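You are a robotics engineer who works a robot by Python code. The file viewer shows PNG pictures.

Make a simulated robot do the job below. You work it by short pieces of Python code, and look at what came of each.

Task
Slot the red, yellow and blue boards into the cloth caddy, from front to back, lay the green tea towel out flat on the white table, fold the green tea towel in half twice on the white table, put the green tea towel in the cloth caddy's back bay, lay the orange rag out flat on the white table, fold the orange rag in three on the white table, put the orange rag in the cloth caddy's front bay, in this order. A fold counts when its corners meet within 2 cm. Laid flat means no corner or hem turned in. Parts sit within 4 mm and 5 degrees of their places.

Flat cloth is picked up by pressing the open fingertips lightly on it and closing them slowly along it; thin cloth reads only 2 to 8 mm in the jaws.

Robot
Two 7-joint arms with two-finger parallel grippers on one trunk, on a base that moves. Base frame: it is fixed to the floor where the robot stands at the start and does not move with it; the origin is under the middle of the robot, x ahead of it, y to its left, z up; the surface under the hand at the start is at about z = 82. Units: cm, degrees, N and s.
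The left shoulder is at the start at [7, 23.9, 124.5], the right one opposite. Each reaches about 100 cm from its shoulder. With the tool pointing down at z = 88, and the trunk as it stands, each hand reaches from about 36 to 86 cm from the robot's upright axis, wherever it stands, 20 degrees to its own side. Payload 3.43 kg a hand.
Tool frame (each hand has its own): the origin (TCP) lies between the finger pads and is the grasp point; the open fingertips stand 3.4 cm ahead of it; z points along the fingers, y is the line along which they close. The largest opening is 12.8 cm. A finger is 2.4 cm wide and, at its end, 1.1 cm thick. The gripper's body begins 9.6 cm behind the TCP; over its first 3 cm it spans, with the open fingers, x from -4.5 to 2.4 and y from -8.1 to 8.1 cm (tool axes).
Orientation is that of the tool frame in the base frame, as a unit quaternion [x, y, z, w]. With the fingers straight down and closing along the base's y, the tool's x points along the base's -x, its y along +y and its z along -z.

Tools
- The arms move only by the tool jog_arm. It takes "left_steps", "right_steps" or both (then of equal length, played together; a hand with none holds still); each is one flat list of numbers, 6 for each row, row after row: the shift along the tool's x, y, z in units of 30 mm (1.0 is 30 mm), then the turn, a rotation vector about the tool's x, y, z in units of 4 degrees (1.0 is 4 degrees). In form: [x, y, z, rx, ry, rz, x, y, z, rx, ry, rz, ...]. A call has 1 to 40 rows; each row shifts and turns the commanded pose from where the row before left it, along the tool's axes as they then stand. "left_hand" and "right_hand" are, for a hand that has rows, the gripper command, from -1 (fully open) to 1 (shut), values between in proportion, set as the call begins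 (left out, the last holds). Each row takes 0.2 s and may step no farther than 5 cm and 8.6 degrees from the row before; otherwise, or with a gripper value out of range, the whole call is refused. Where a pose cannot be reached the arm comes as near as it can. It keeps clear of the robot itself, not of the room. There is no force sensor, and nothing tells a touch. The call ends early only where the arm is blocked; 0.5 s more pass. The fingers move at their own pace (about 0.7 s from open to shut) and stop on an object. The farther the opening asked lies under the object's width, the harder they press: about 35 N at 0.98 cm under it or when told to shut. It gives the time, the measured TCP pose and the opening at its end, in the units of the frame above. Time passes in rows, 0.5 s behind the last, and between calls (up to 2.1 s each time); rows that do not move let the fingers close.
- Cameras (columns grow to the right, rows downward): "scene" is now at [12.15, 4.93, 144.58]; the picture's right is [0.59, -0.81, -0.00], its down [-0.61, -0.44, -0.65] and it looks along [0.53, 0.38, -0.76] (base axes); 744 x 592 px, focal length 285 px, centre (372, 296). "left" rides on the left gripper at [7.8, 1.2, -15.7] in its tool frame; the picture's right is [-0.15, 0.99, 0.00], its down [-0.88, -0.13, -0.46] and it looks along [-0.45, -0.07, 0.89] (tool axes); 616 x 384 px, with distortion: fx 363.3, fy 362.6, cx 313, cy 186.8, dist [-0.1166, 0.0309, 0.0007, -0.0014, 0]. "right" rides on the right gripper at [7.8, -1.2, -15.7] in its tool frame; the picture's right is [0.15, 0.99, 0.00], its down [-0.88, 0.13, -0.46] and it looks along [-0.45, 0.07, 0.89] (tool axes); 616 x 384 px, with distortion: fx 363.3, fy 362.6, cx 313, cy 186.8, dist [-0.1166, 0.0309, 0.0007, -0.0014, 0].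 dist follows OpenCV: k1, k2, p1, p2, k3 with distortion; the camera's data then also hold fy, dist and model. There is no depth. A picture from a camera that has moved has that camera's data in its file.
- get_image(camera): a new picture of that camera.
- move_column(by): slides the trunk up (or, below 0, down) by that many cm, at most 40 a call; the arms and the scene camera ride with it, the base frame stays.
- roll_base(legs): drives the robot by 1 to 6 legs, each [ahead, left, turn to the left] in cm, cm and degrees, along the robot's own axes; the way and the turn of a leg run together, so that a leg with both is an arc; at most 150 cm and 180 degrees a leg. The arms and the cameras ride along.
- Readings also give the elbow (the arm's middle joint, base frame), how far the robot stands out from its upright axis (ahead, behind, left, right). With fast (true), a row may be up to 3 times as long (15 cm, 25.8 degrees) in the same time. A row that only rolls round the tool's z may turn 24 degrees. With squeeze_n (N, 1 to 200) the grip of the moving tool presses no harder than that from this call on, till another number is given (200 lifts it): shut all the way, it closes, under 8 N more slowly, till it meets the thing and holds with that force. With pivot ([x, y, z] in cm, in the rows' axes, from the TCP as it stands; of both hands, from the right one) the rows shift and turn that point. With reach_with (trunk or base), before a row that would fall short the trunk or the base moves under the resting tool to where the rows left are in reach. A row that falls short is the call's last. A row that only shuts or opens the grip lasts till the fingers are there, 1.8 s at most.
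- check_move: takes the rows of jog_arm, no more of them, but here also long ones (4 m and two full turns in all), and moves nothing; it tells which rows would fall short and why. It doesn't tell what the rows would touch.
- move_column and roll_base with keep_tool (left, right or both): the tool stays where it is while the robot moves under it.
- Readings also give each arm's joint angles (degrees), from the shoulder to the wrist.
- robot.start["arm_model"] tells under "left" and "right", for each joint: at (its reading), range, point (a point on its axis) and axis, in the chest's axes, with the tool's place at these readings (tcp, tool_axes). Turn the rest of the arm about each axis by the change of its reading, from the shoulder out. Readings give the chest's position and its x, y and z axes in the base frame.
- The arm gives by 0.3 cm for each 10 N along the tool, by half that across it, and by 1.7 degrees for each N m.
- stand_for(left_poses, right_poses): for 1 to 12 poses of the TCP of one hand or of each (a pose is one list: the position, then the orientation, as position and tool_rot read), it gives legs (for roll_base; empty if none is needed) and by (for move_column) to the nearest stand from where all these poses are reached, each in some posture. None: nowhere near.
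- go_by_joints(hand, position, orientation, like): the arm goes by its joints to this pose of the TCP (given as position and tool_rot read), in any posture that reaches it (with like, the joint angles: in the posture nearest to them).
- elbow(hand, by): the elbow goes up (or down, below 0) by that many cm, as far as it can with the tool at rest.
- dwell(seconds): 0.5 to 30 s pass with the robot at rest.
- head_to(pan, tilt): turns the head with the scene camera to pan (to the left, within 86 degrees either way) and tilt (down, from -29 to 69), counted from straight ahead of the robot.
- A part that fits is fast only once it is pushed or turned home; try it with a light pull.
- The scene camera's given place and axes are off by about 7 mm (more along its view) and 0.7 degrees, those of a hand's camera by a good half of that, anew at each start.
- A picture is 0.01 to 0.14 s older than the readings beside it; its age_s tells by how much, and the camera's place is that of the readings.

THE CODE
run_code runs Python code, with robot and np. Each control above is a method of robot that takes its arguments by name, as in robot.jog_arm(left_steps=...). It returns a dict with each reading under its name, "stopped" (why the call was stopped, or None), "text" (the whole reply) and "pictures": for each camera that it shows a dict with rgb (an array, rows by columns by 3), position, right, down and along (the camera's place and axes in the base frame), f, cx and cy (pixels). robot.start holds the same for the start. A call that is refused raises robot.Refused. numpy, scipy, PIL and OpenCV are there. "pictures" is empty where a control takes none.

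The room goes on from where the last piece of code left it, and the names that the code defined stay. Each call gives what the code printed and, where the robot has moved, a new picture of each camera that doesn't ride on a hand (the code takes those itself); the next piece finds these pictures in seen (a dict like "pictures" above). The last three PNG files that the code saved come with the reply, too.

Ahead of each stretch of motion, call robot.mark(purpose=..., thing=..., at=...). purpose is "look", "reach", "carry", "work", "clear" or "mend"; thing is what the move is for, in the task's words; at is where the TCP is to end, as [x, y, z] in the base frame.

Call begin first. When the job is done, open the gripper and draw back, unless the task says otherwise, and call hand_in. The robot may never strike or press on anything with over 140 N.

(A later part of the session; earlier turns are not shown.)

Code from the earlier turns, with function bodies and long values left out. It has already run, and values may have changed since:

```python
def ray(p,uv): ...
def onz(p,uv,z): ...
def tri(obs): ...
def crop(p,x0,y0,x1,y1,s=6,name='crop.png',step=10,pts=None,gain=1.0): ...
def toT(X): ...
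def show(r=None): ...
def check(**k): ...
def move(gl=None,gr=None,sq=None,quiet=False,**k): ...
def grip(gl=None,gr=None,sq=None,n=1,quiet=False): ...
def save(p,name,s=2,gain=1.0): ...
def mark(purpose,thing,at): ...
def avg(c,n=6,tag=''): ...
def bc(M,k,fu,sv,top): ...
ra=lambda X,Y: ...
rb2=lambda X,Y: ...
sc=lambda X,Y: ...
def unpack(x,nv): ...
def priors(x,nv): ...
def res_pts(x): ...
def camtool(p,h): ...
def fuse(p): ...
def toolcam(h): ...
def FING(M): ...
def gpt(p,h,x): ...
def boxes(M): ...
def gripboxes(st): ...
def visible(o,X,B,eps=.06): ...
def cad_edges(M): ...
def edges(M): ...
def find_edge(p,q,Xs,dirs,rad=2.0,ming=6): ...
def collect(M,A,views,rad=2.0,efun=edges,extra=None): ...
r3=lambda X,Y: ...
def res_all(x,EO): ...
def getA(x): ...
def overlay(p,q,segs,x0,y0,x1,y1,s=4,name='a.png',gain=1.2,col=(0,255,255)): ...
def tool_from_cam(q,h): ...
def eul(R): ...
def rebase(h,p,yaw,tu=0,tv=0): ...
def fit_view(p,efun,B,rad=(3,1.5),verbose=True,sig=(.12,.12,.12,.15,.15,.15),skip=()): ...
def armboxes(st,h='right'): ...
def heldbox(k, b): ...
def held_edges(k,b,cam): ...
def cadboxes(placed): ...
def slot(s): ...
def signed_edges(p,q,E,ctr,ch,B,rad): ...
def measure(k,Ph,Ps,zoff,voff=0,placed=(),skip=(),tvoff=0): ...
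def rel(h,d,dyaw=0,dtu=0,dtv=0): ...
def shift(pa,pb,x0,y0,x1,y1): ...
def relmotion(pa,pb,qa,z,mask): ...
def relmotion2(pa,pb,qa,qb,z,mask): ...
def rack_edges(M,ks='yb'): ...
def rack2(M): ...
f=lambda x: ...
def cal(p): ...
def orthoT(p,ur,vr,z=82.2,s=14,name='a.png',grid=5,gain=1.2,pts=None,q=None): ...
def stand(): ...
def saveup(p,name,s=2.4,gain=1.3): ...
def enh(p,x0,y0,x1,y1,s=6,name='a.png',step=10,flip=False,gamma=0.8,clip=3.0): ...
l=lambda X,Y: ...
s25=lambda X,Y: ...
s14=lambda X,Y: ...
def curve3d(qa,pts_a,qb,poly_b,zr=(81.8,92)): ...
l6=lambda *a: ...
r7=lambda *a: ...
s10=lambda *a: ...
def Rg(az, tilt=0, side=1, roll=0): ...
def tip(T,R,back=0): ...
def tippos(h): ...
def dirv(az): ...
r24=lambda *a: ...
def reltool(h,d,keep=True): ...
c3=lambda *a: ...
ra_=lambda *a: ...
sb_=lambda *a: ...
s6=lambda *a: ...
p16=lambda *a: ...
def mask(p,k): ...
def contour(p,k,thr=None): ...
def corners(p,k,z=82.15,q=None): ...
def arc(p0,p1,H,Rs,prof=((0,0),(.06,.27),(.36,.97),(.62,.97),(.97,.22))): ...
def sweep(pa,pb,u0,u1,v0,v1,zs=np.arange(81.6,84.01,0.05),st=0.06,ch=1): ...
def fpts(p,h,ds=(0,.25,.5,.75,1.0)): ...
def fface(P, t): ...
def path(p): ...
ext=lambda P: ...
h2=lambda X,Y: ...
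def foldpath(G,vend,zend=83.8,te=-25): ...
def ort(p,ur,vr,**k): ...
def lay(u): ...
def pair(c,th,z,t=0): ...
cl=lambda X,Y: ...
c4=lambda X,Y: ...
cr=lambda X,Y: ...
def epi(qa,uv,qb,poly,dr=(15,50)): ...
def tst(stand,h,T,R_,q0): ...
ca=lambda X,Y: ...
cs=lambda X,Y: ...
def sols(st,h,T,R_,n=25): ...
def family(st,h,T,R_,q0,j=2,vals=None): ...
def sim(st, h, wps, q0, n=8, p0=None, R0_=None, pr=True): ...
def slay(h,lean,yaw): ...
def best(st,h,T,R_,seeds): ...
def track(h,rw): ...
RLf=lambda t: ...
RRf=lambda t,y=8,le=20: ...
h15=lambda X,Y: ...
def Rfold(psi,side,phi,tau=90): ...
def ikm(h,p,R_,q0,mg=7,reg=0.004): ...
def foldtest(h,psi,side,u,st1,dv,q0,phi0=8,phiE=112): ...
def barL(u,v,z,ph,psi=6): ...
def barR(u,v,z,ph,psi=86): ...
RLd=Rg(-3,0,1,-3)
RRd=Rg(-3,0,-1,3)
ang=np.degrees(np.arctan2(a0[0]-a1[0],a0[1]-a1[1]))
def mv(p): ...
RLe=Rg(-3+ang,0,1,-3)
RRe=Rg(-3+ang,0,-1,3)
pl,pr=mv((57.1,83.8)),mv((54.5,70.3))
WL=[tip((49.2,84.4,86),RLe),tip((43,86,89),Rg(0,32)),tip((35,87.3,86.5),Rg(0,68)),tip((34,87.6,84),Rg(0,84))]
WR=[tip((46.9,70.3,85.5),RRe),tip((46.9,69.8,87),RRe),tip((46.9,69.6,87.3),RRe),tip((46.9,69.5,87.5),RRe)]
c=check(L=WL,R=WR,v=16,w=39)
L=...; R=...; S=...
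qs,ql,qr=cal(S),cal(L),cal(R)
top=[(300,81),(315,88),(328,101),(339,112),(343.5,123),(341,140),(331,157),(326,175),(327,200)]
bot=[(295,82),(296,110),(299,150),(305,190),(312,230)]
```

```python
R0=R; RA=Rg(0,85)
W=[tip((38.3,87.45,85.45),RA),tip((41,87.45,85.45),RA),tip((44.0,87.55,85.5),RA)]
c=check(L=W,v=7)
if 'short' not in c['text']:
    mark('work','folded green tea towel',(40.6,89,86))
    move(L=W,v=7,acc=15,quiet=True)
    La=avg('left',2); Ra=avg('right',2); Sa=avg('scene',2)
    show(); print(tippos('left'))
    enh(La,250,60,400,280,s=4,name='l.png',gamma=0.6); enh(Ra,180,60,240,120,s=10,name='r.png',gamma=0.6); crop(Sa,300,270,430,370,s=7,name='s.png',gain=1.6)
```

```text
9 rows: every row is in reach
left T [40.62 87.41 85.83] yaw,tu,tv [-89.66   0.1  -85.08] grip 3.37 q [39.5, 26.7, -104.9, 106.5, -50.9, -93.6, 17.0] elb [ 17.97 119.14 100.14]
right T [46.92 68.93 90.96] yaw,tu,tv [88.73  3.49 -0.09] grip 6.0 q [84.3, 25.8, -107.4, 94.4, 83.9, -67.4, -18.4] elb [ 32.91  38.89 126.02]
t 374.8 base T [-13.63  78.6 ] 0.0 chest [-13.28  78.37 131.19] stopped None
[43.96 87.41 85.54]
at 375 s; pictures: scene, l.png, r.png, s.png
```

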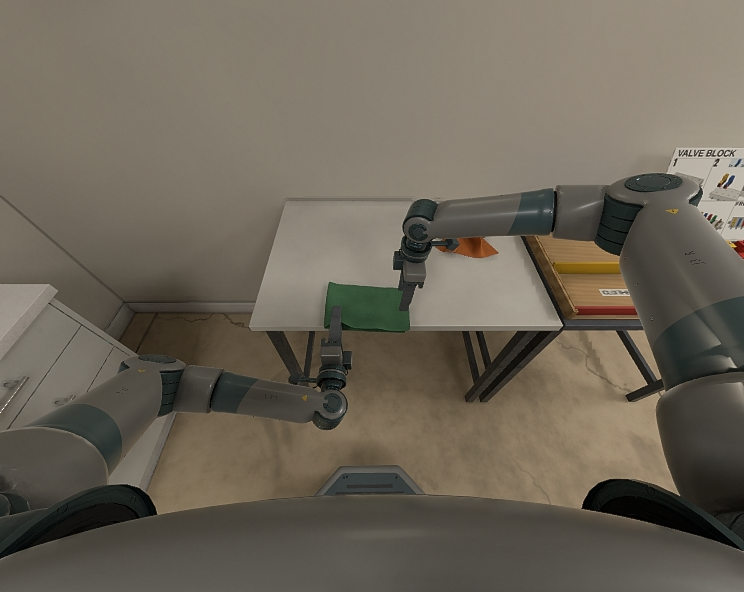

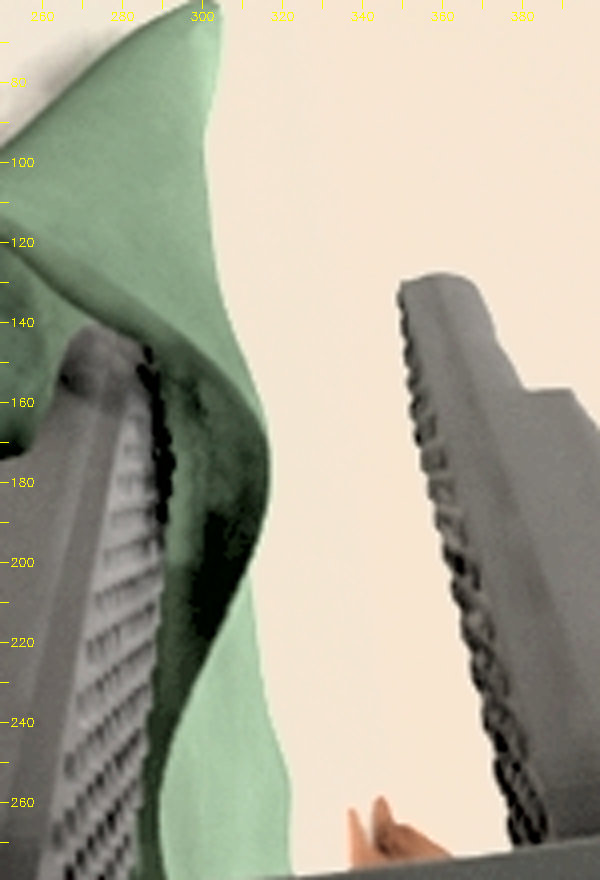

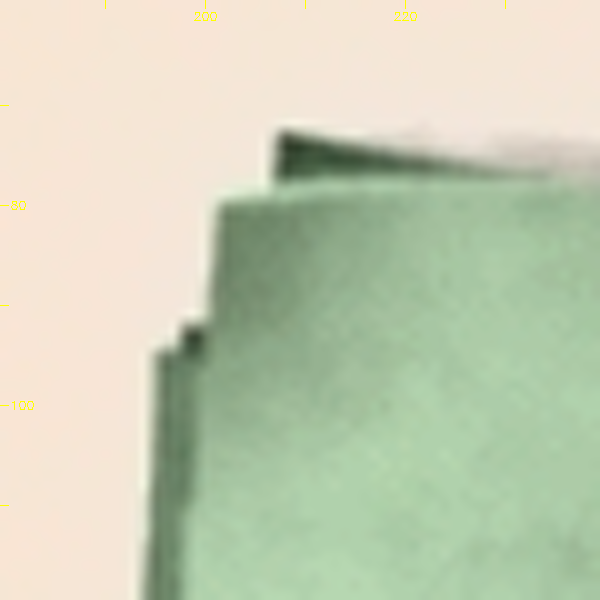

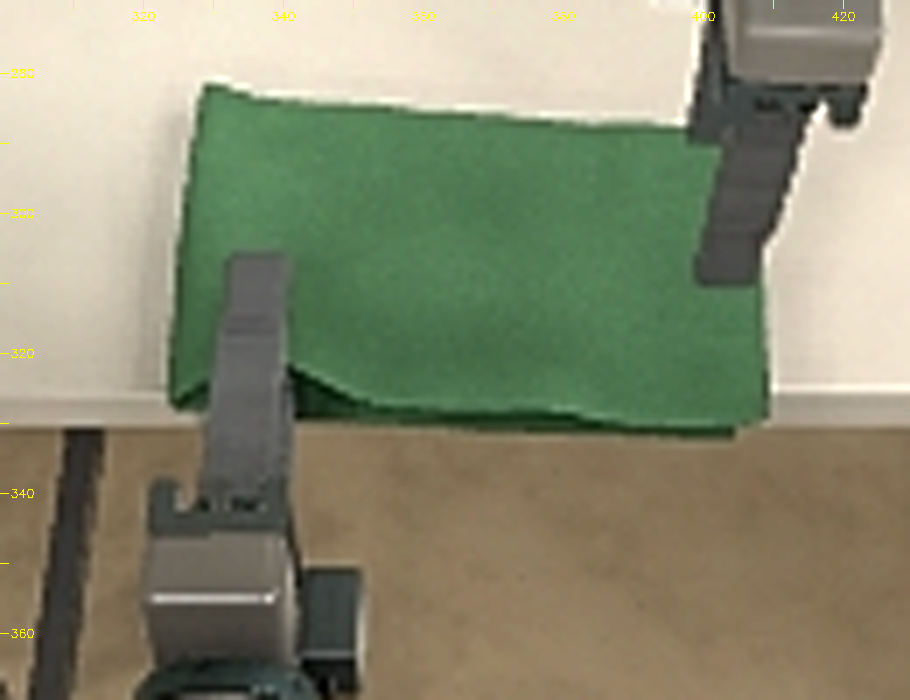

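```python
grip(gl=0,sq=200,quiet=True)
Rb=avg('right',2)
move(L=[rel('left',(-0.9,1.4,0.2))],v=4,keep=True)
La=avg('left',2); Ra=avg('right',2); Sa=avg('scene',2)
print(tippos('left'))
enh(Rb,180,60,240,120,s=8,name='r0.png',gamma=0.6); enh(Ra,170,60,240,130,s=8,name='r.png',gamma=0.6); crop(Sa,300,270,430,370,s=7,name='s.png',gain=1.6)
```

```text
left T [39.81 88.89 85.98] yaw,tu,tv [-89.66   0.1  -85.08] grip 0.22 q [39.1, 28.7, -105.1, 108.5, -51.9, -93.7, 17.0] elb [ 16.94 120.54 100.33]
right T [46.92 68.94 90.96] yaw,tu,tv [88.73  3.49 -0.09] grip 6.0 q [84.2, 25.8, -107.4, 94.4, 83.9, -67.4, -18.4] elb [ 32.91  38.89 126.02]
t 376.5 base T [-13.63  78.6 ] 0.0 chest [-13.28  78.39 131.19] stopped None
[43.14 88.9  85.69]
at 377 s; pictures: scene, r0.png, r.png, s.png
```

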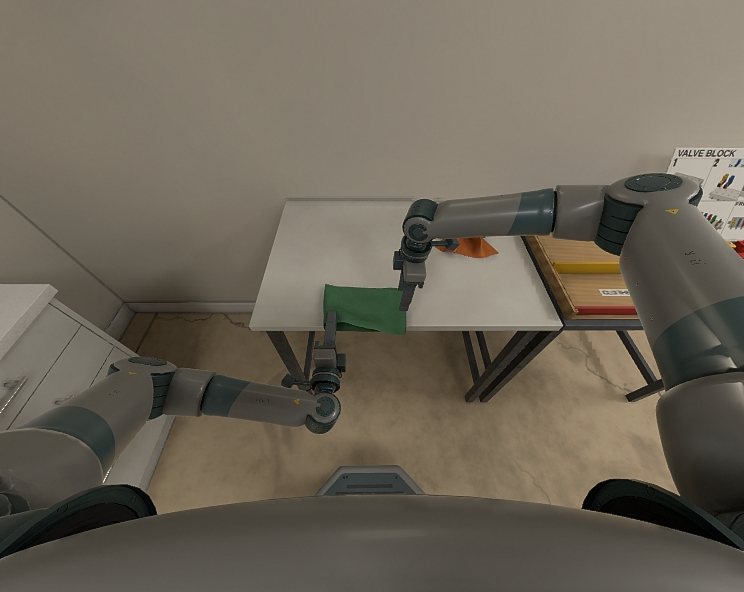

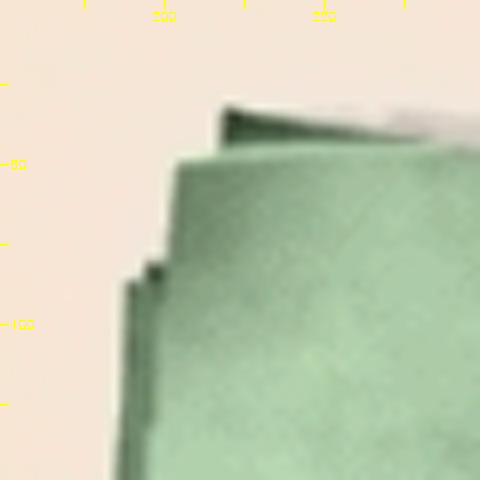

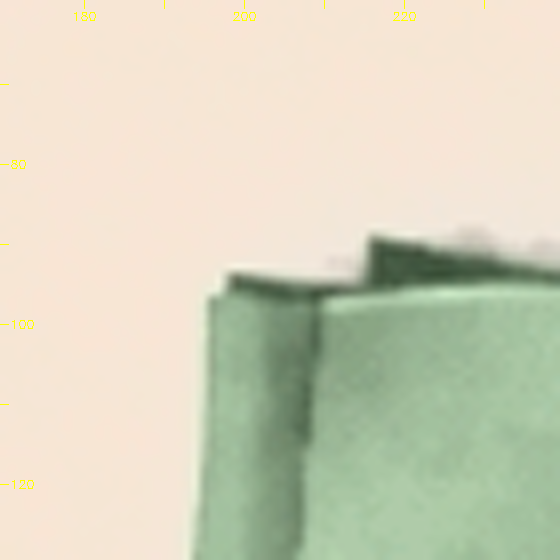

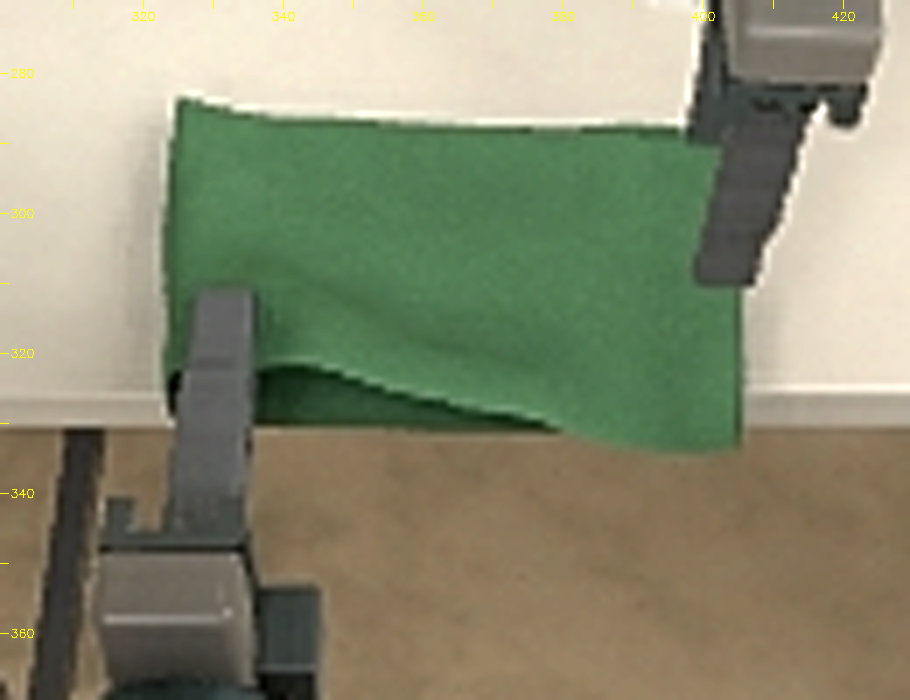

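```python
p0=tippos('left')
move(L=[tip((p0[0]+0.7,p0[1]+0.1,p0[2]-0.3),Rg(2.5,85))],v=4)
Ra=avg('right',2); Sa=avg('scene',2)
print(tippos('left'))
enh(Ra,170,60,240,130,s=8,name='r.png',gamma=0.6); crop(Sa,300,270,430,370,s=7,name='s.png',gain=1.6)
```

```text
left T [40.54 88.84 85.79] yaw,tu,tv [-90.02   2.42 -85.12] grip 0.22 q [38.7, 27.4, -103.9, 106.9, -50.9, -95.0, 16.4] elb [ 17.14 119.89 100.11]
right T [46.92 68.93 90.96] yaw,tu,tv [88.73  3.49 -0.09] grip 6.0 q [84.2, 25.8, -107.4, 94.4, 83.9, -67.4, -18.4] elb [ 32.91  38.89 126.02]
t 377.4 base T [-13.63  78.6 ] 0.0 chest [-13.28  78.37 131.19] stopped None
[43.87 88.98 85.51]
at 377 s; pictures: scene, r.png, s.png
```

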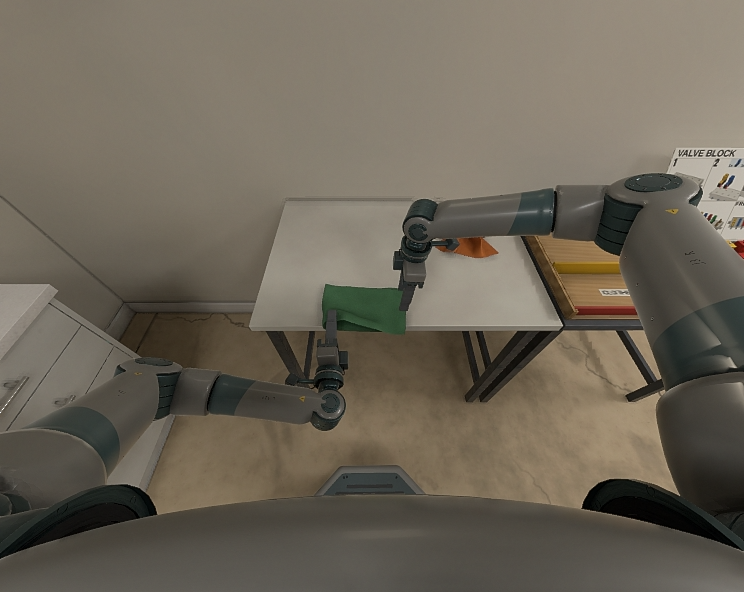

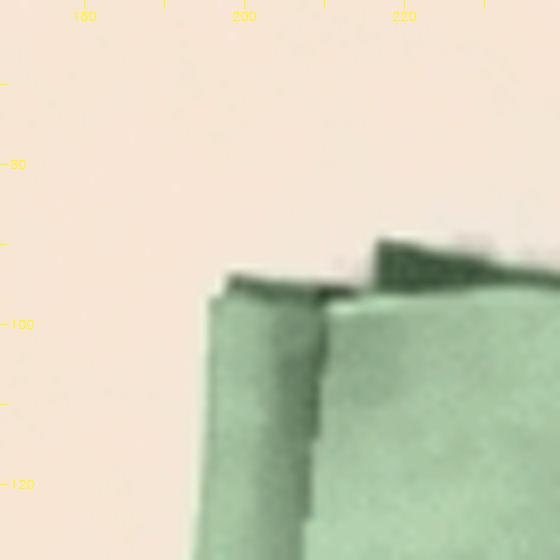

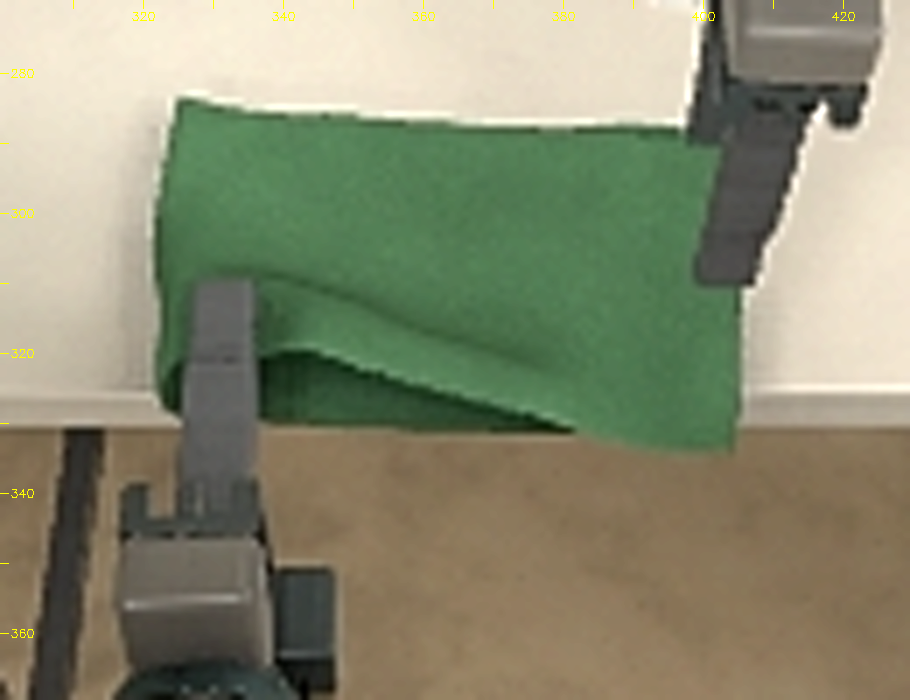

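```python
qs=cal(Sa)
print([toT(x).round(2) for x in onz(qs,[(404.5,333.8),(395,333.7),(385,332.3)],82.0)])
mark('reach','folded green tea towel',(37.5,70,81.5))
for t in (105,100,95):
    RB=Rg(0,t,-1)
    WR=[tip((42.5,69.7,89),Rg(0,35,-1)),tip((35.5,69.9,86),Rg(0,75,-1)),tip((35.5,70,81.3),RB)]
    c=check(R=WR+[tip((40.7,70,82.2),RB)],v=16,w=39)
    if 'short' not in c['text']: break
print(t)
```

```text
[array([38.76, 68.65, 82.  ]), array([38.8, 71.3, 82. ]), array([39.25, 74.07, 82.  ])]
17 rows: every row is in reach
105
at 377 s; pictures: scene
```

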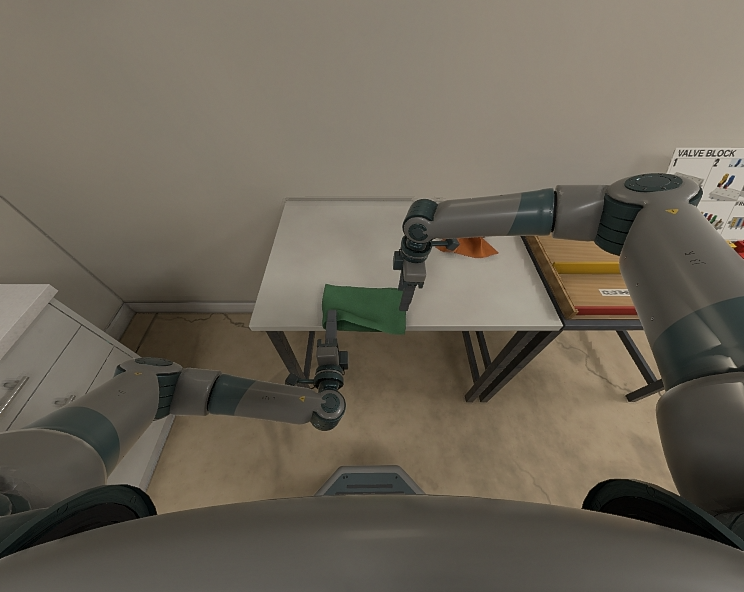

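```python
move(R=WR,gr=4.0,v=16,w=39)
Ra=avg('right',3); Sa=avg('scene',2)
enh(Ra,240,20,420,260,s=4,name='r.png',gamma=0.6); crop(Sa,300,270,430,370,s=7,name='s.png',gain=1.6)
print(tippos('right'))
```

```text
left T [40.54 88.83 85.8 ] yaw,tu,tv [-90.03   2.54 -85.01] grip 0.22 q [38.7, 27.3, -103.8, 106.7, -50.7, -94.9, 16.4] elb [ 17.08 119.43  99.83]
right T [32.12 70.16 80.43] yaw,tu,tv [  90.07    0.26 -104.75] grip 3.96 q [35.0, 17.2, -122.1, 85.9, -67.2, -112.7, 31.4] elb [15.7  44.72 96.28]
t 381.3 base T [-13.63  78.59] 0.0 chest [-13.26  78.53 131.16] stopped None
[35.36 70.18 81.28]
at 381 s; pictures: scene, r.png, s.png
```

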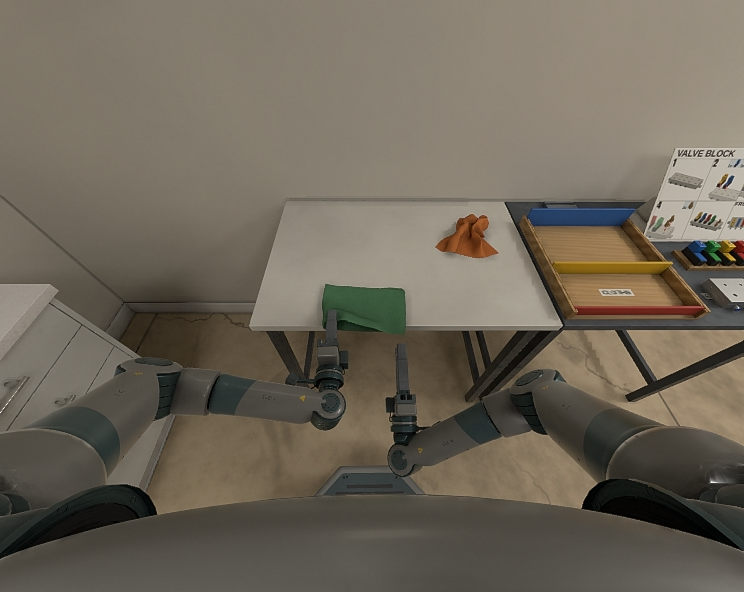

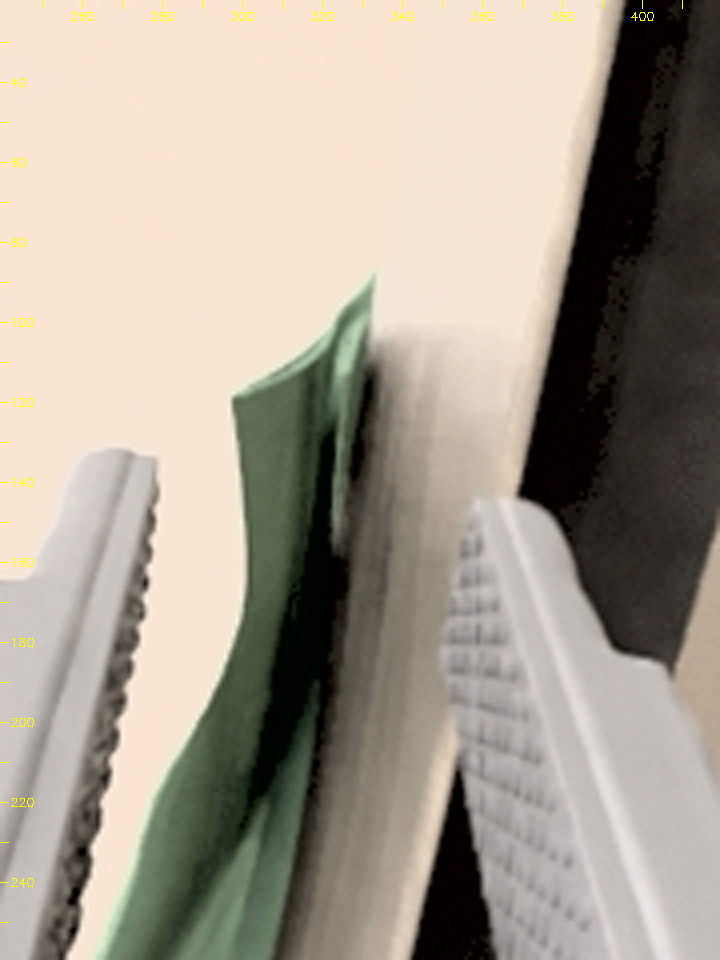

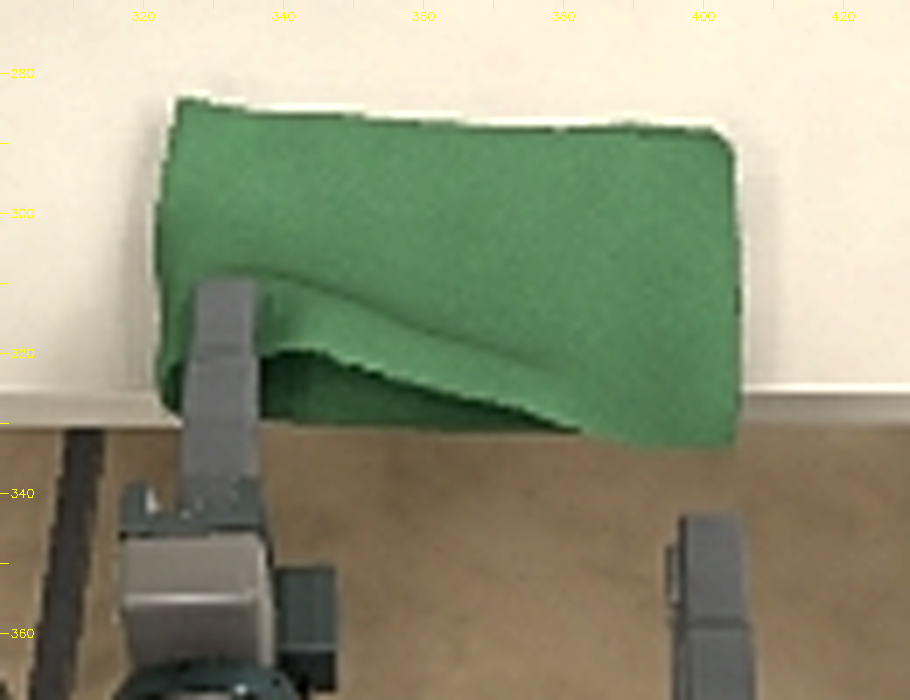

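```python
qs,qr=cal(Sa),cal(Ra)
X,e=tri([(qs,(404.4,333.6)),(qr,(297.5,118.5))]); print('top corner',toT(X).round(2),e)
o=toT(qr['position']); print(o)
for uv in ((322.5,112),(323,150),(318,192),(310,250)):
    r=toT(ray(qr,np.array([uv]))[0]); print(uv,[(o+r*(u-o[0])/r[0]).round(2).tolist() for u in (39,39.5,40)])
enh(Ra,285,75,345,175,s=10,name='r.png',gamma=0.5)
```

```text
top corner [37.99 68.96 83.27] [0.1, 0.1]
[17.93 62.61 77.91]
(322.5, 112) [[39.0, 68.65, 82.03], [39.5, 68.79, 82.13], [40.0, 68.94, 82.22]]
(323, 150) [[39.0, 71.05, 81.61], [39.5, 71.25, 81.7], [40.0, 71.45, 81.79]]
(318, 192) [[39.0, 74.07, 81.47], [39.5, 74.34, 81.55], [40.0, 74.61, 81.64]]
(310, 250) [[39.0, 78.92, 81.32], [39.5, 79.3, 81.4], [40.0, 79.69, 81.49]]
at 381 s; pictures: r.png
```

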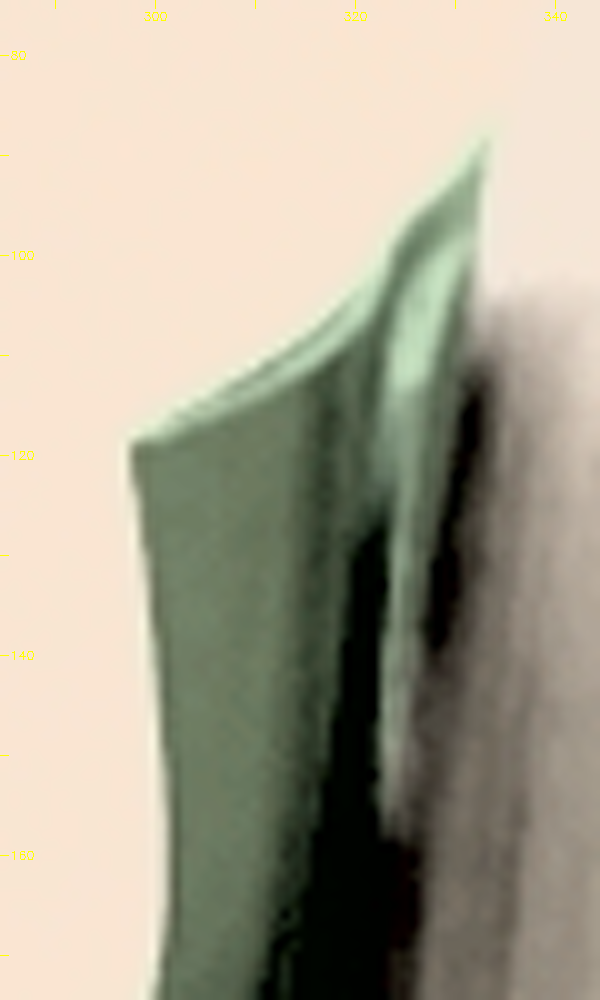

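```python
W=[tip((38.3,70.35,82.5),RB),tip((40.55,70.35,82.55),RB)]
c=check(R=W,v=7)
if 'short' not in c['text']:
    move(R=W,v=7,acc=15,quiet=True)
    move(R=[rel('right',(0.55,0,-0.15))],gr=1.7,v=3,keep=True,quiet=True)
    Rb=avg('right',2)
    grip(gr=0,sq=200)
    Ra=avg('right',3); Sa=avg('scene',2)
    enh(Rb,260,90,400,260,s=4,name='r0.png',gamma=0.6); enh(Ra,260,90,400,260,s=4,name='r.png',gamma=0.6); crop(Sa,300,270,430,370,s=7,name='s.png',gain=1.6)
    print(tippos('right'))
```

```text
5 rows: every row is in reach
left T [40.46 88.9  85.8 ] yaw,tu,tv [-90.03   2.54 -85.01] grip 0.22 q [38.7, 27.3, -103.8, 106.7, -50.7, -94.9, 16.4] elb [ 17.08 119.43  99.83]
right T [37.77 70.27 81.38] yaw,tu,tv [  90.19   -0.13 -104.91] grip 0.44 q [31.4, 19.9, -107.0, 83.4, -73.2, -99.2, 30.0] elb [14.29 42.9  95.47]
t 384.5 base T [-13.63  78.6 ] 0.0 chest [-13.47  78.6  131.19] stopped None
[41.01 70.26 82.24]
at 385 s; pictures: scene, r0.png, r.png, s.png
```

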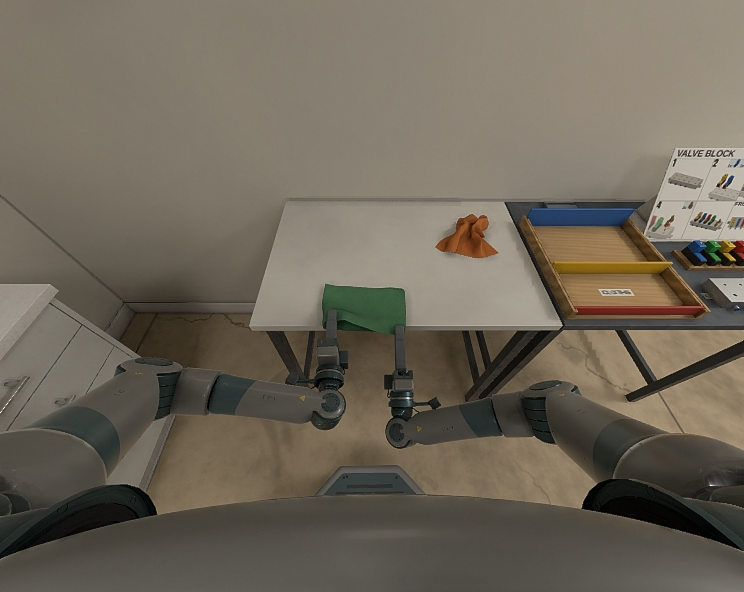

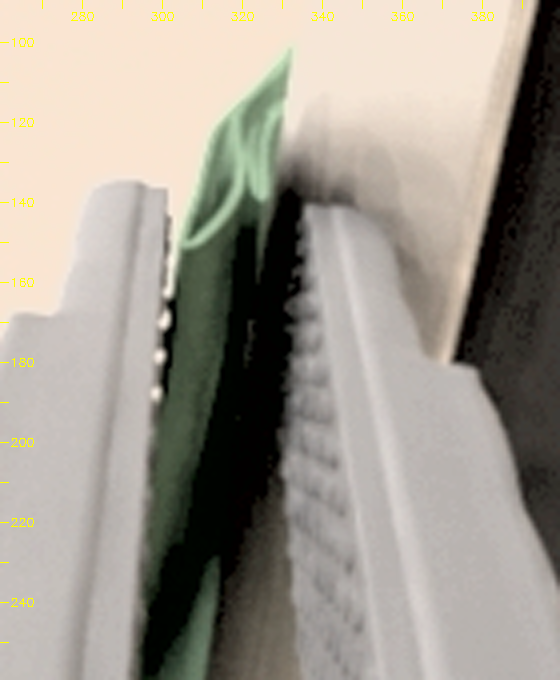

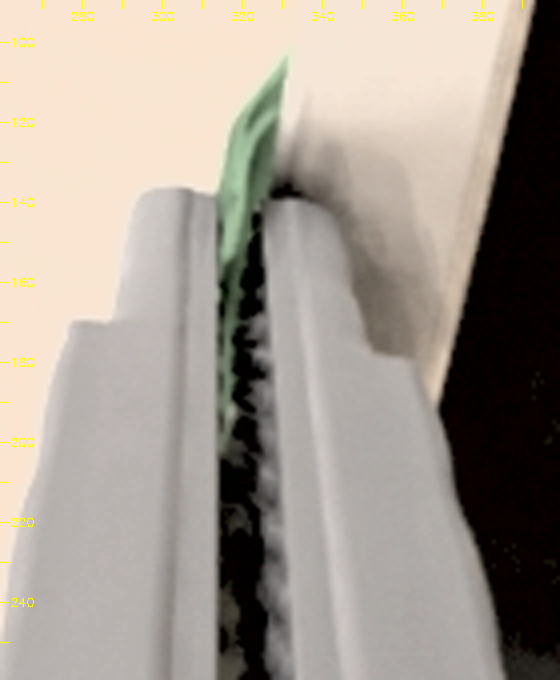

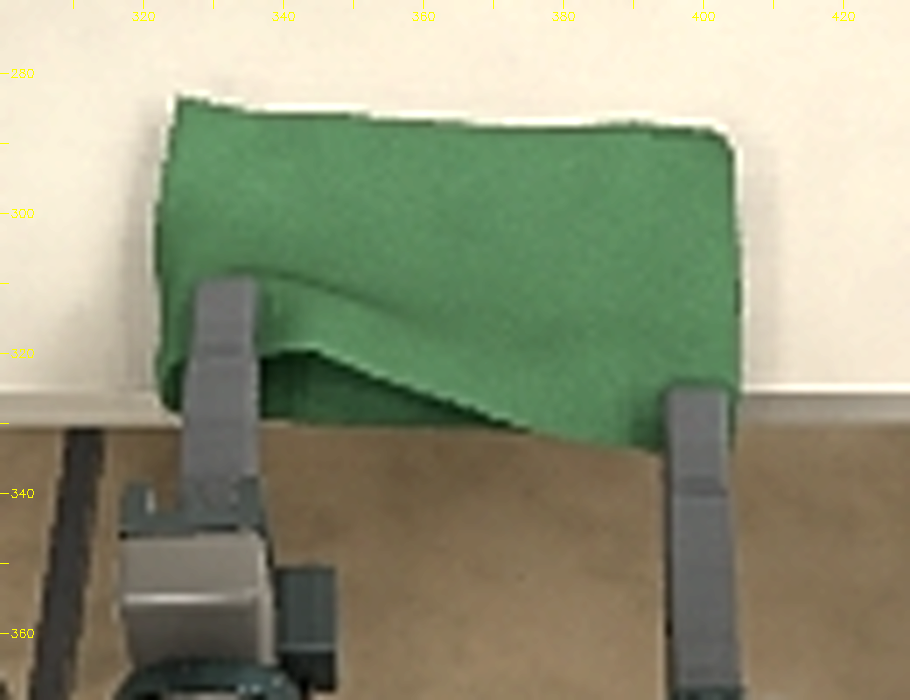

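```python
p0=tippos('left')
move(L=[tip((p0[0]-2.8,p0[1]+0.1,84.7),Rg(0,86))],v=5)
La=avg('left',3); Sa=avg('scene',2)
enh(La,220,20,400,280,s=4,name='l.png',gamma=0.6); crop(Sa,300,270,430,370,s=7,name='s.png',gain=1.6)
print(tippos('left'))
```

```text
left T [37.55 89.   84.94] yaw,tu,tv [-90.16   0.01 -86.04] grip 0.22 q [37.2, 28.6, -106.6, 107.7, -54.8, -95.2, 17.7] elb [ 16.07 120.3   99.71]
right T [37.77 70.27 81.38] yaw,tu,tv [  90.19   -0.13 -104.91] grip 0.44 q [31.4, 19.9, -106.9, 83.4, -73.1, -99.2, 29.9] elb [14.01 43.07 95.21]
t 385.8 base T [-13.63  78.6 ] 0.0 chest [-13.49  78.61 131.18] stopped None
[40.89 89.   84.71]
at 386 s; pictures: scene, l.png, s.png
```

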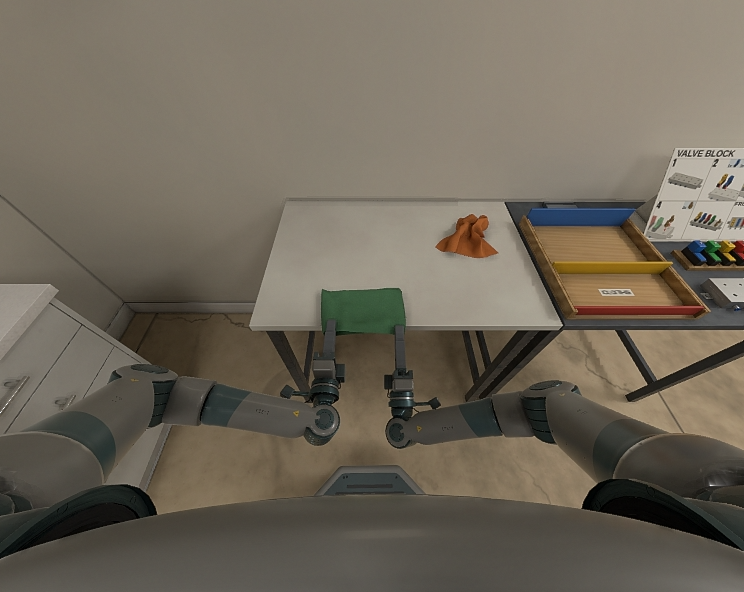

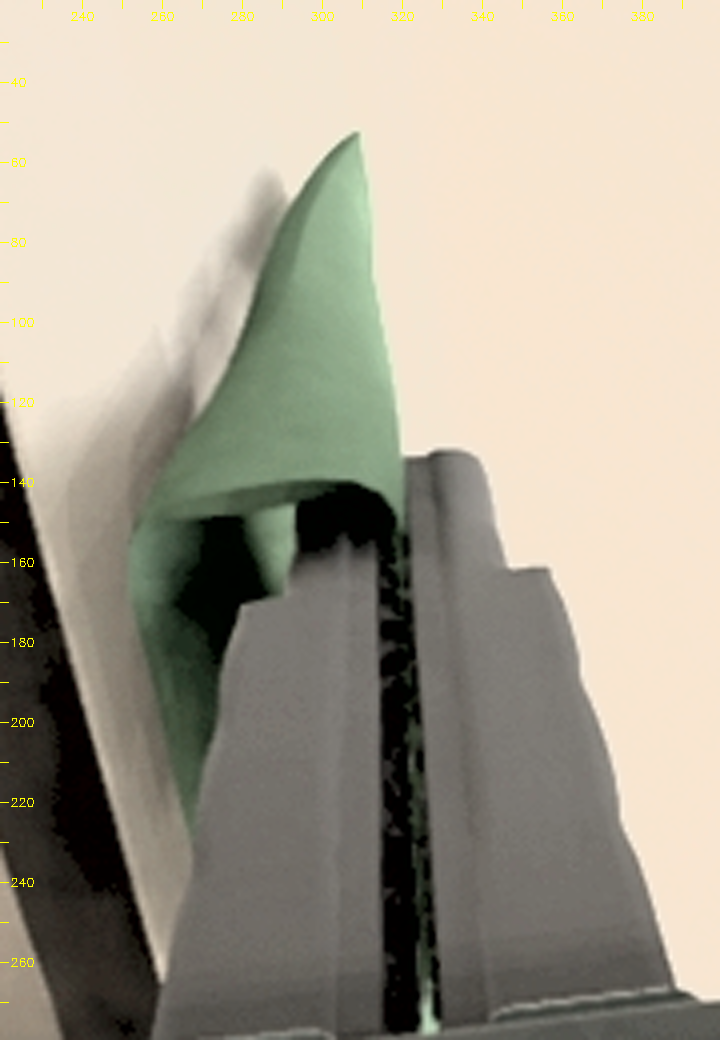

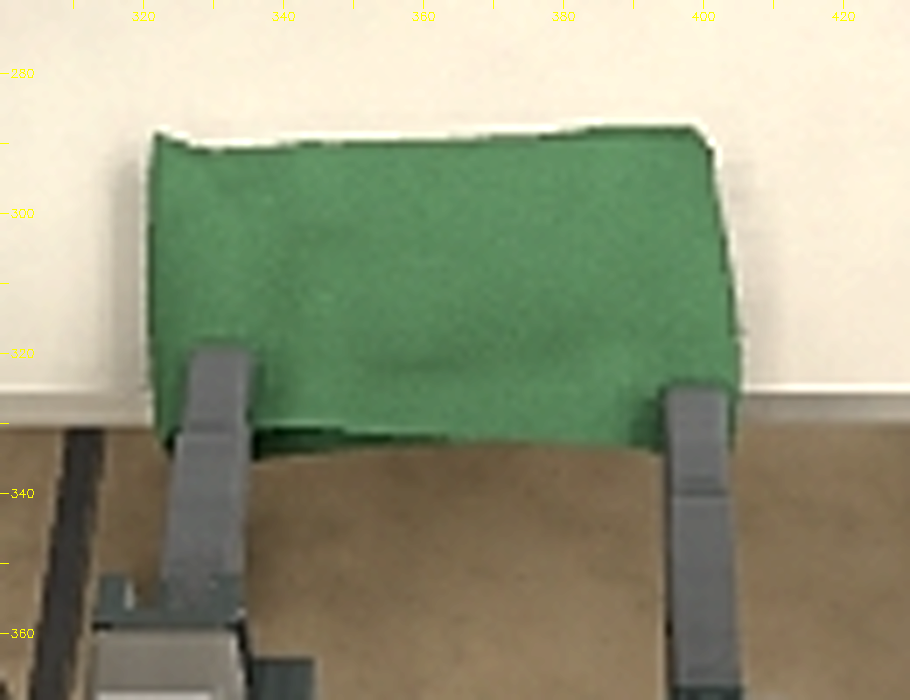

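```python
RA=Rg(0,88)
move(L=[tip((39.8,89,85.2),Rg(0,86)),tip((36.3,89.1,85.2),RA)],gl=1.8,v=7,quiet=True)
move(L=[tip((35.6,89.5,82.6),RA)],gl=6.4,v=8)
La=avg('left',3); Sa=avg('scene',2)
enh(La,220,20,420,280,s=4,name='l.png',gamma=0.6); crop(Sa,300,270,430,370,s=7,name='s.png',gain=1.6)
print(tippos('left'))
```

```text
left T [32.25 89.62 82.77] yaw,tu,tv [-89.98  -0.23 -88.22] grip 6.4 q [29.7, 28.9, -106.6, 106.0, -64.0, -97.0, 18.6] elb [ 11.59 120.44  96.84]
right T [37.77 70.27 81.38] yaw,tu,tv [  90.19   -0.13 -104.91] grip 0.44 q [31.3, 19.9, -106.9, 83.2, -73.1, -99.2, 30.1] elb [13.99 43.29 95.43]
t 388.4 base T [-13.63  78.6 ] 0.0 chest [-13.52  78.61 131.24] stopped None
[35.6  89.6  82.67]
at 388 s; pictures: scene, l.png, s.png
```

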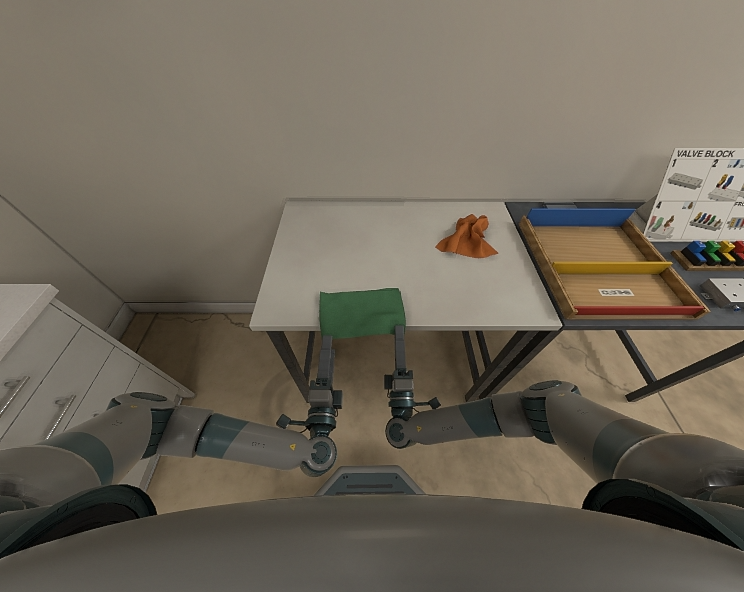

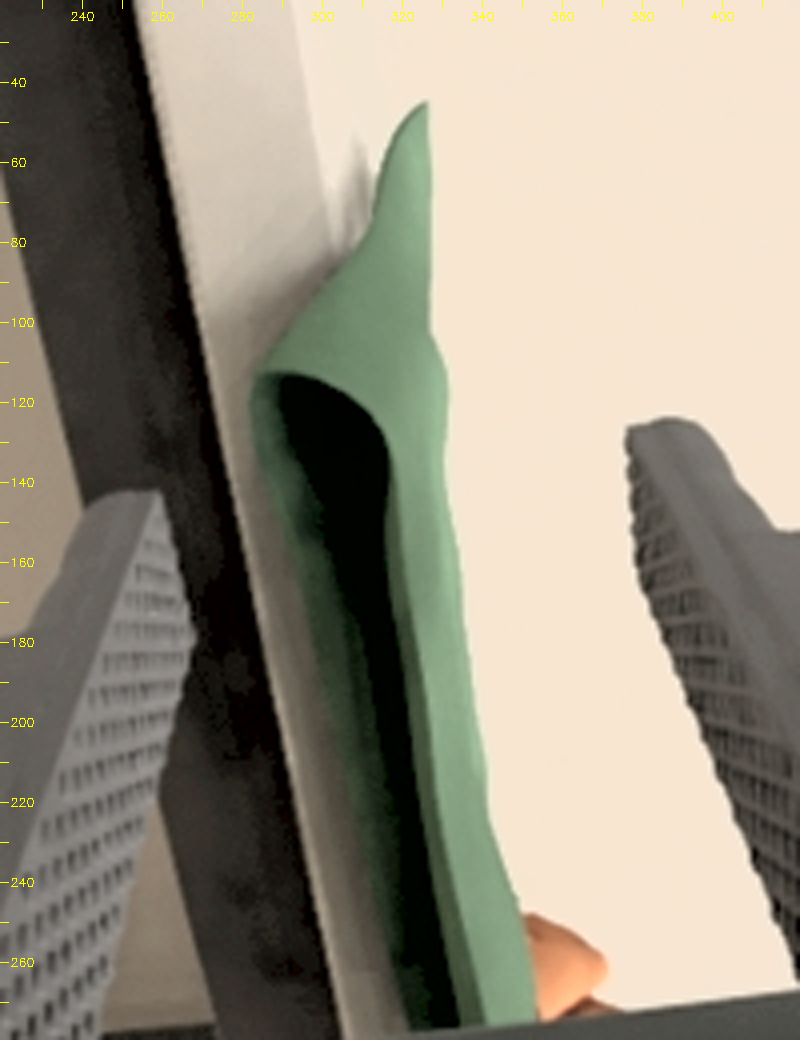

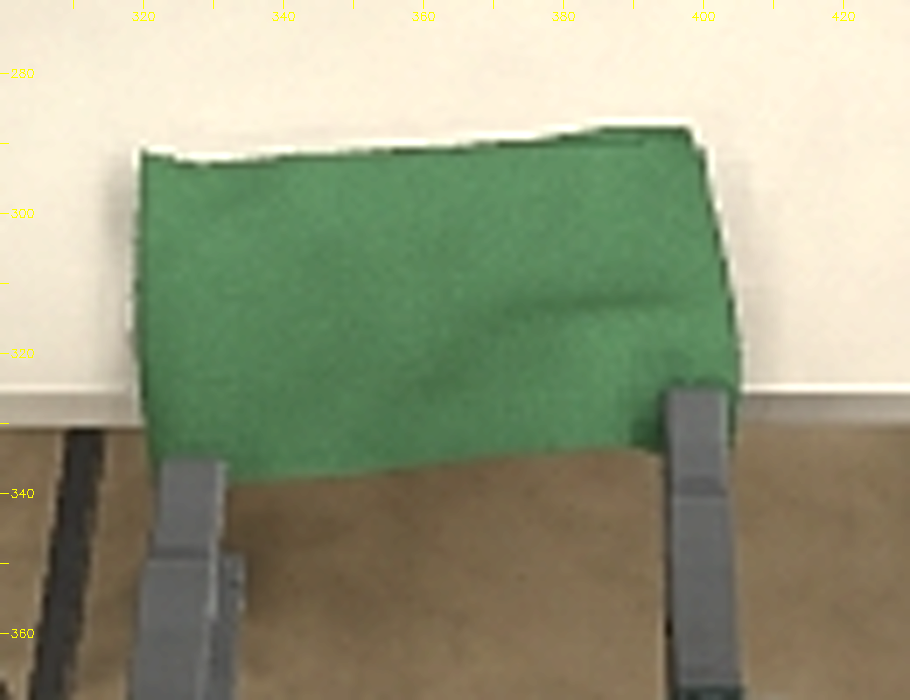

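```python
qs,ql=cal(Sa),cal(La)
print(epi(qs,(335,338.6),ql,[(315,128),(317,140),(318,160),(321,200)],dr=(60,110)))
o=toT(ql['position'])
for uv in ((283,120),(296,160)):
    r=toT(ray(ql,np.array([uv]))[0]); print(uv,[(o+r*(u-o[0])/r[0]).round(2).tolist() for u in (37.5,38.2,39)])
W=[tip((40.1,89.7,82.2),RA)]
move(L=W,v=7,acc=15,quiet=True)
move(L=[rel('left',(-0.3,0,0))],gl=2.4,v=3,keep=True,quiet=True)
Lb=avg('left',2)
grip(gl=0,sq=200)
La=avg('left',3); Sa=avg('scene',2)
enh(Lb,250,40,400,260,s=4,name='l0.png',gamma=0.6); enh(La,250,40,400,260,s=4,name='l.png',gamma=0.6); crop(Sa,300,270,430,370,s=7,name='s.png',gain=1.6)
print(tippos('left'))
```

```text
[37.06 87.9  82.3   0.45]
(283, 120) [[37.5, 91.21, 80.61], [38.2, 91.01, 80.5], [39.0, 90.78, 80.38]]
(296, 160) [[37.5, 88.55, 80.95], [38.2, 88.25, 80.85], [39.0, 87.92, 80.74]]
left T [36.53 89.7  82.52] yaw,tu,tv [-89.95  -0.12 -88.56] grip 0.41 q [32.5, 28.5, -104.6, 102.5, -60.8, -93.0, 20.6] elb [ 13.43 120.05  97.94]
right T [37.77 70.27 81.38] yaw,tu,tv [  90.19   -0.13 -104.91] grip 0.44 q [31.4, 19.9, -106.9, 83.4, -73.1, -99.2, 30.0] elb [14.09 43.1  95.58]
t 391.3 base T [-13.63  78.6 ] 0.0 chest [-13.52  78.61 131.18] stopped None
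[39.87 89.69 82.44]
at 391 s; pictures: scene, l0.png, l.png, s.png
```

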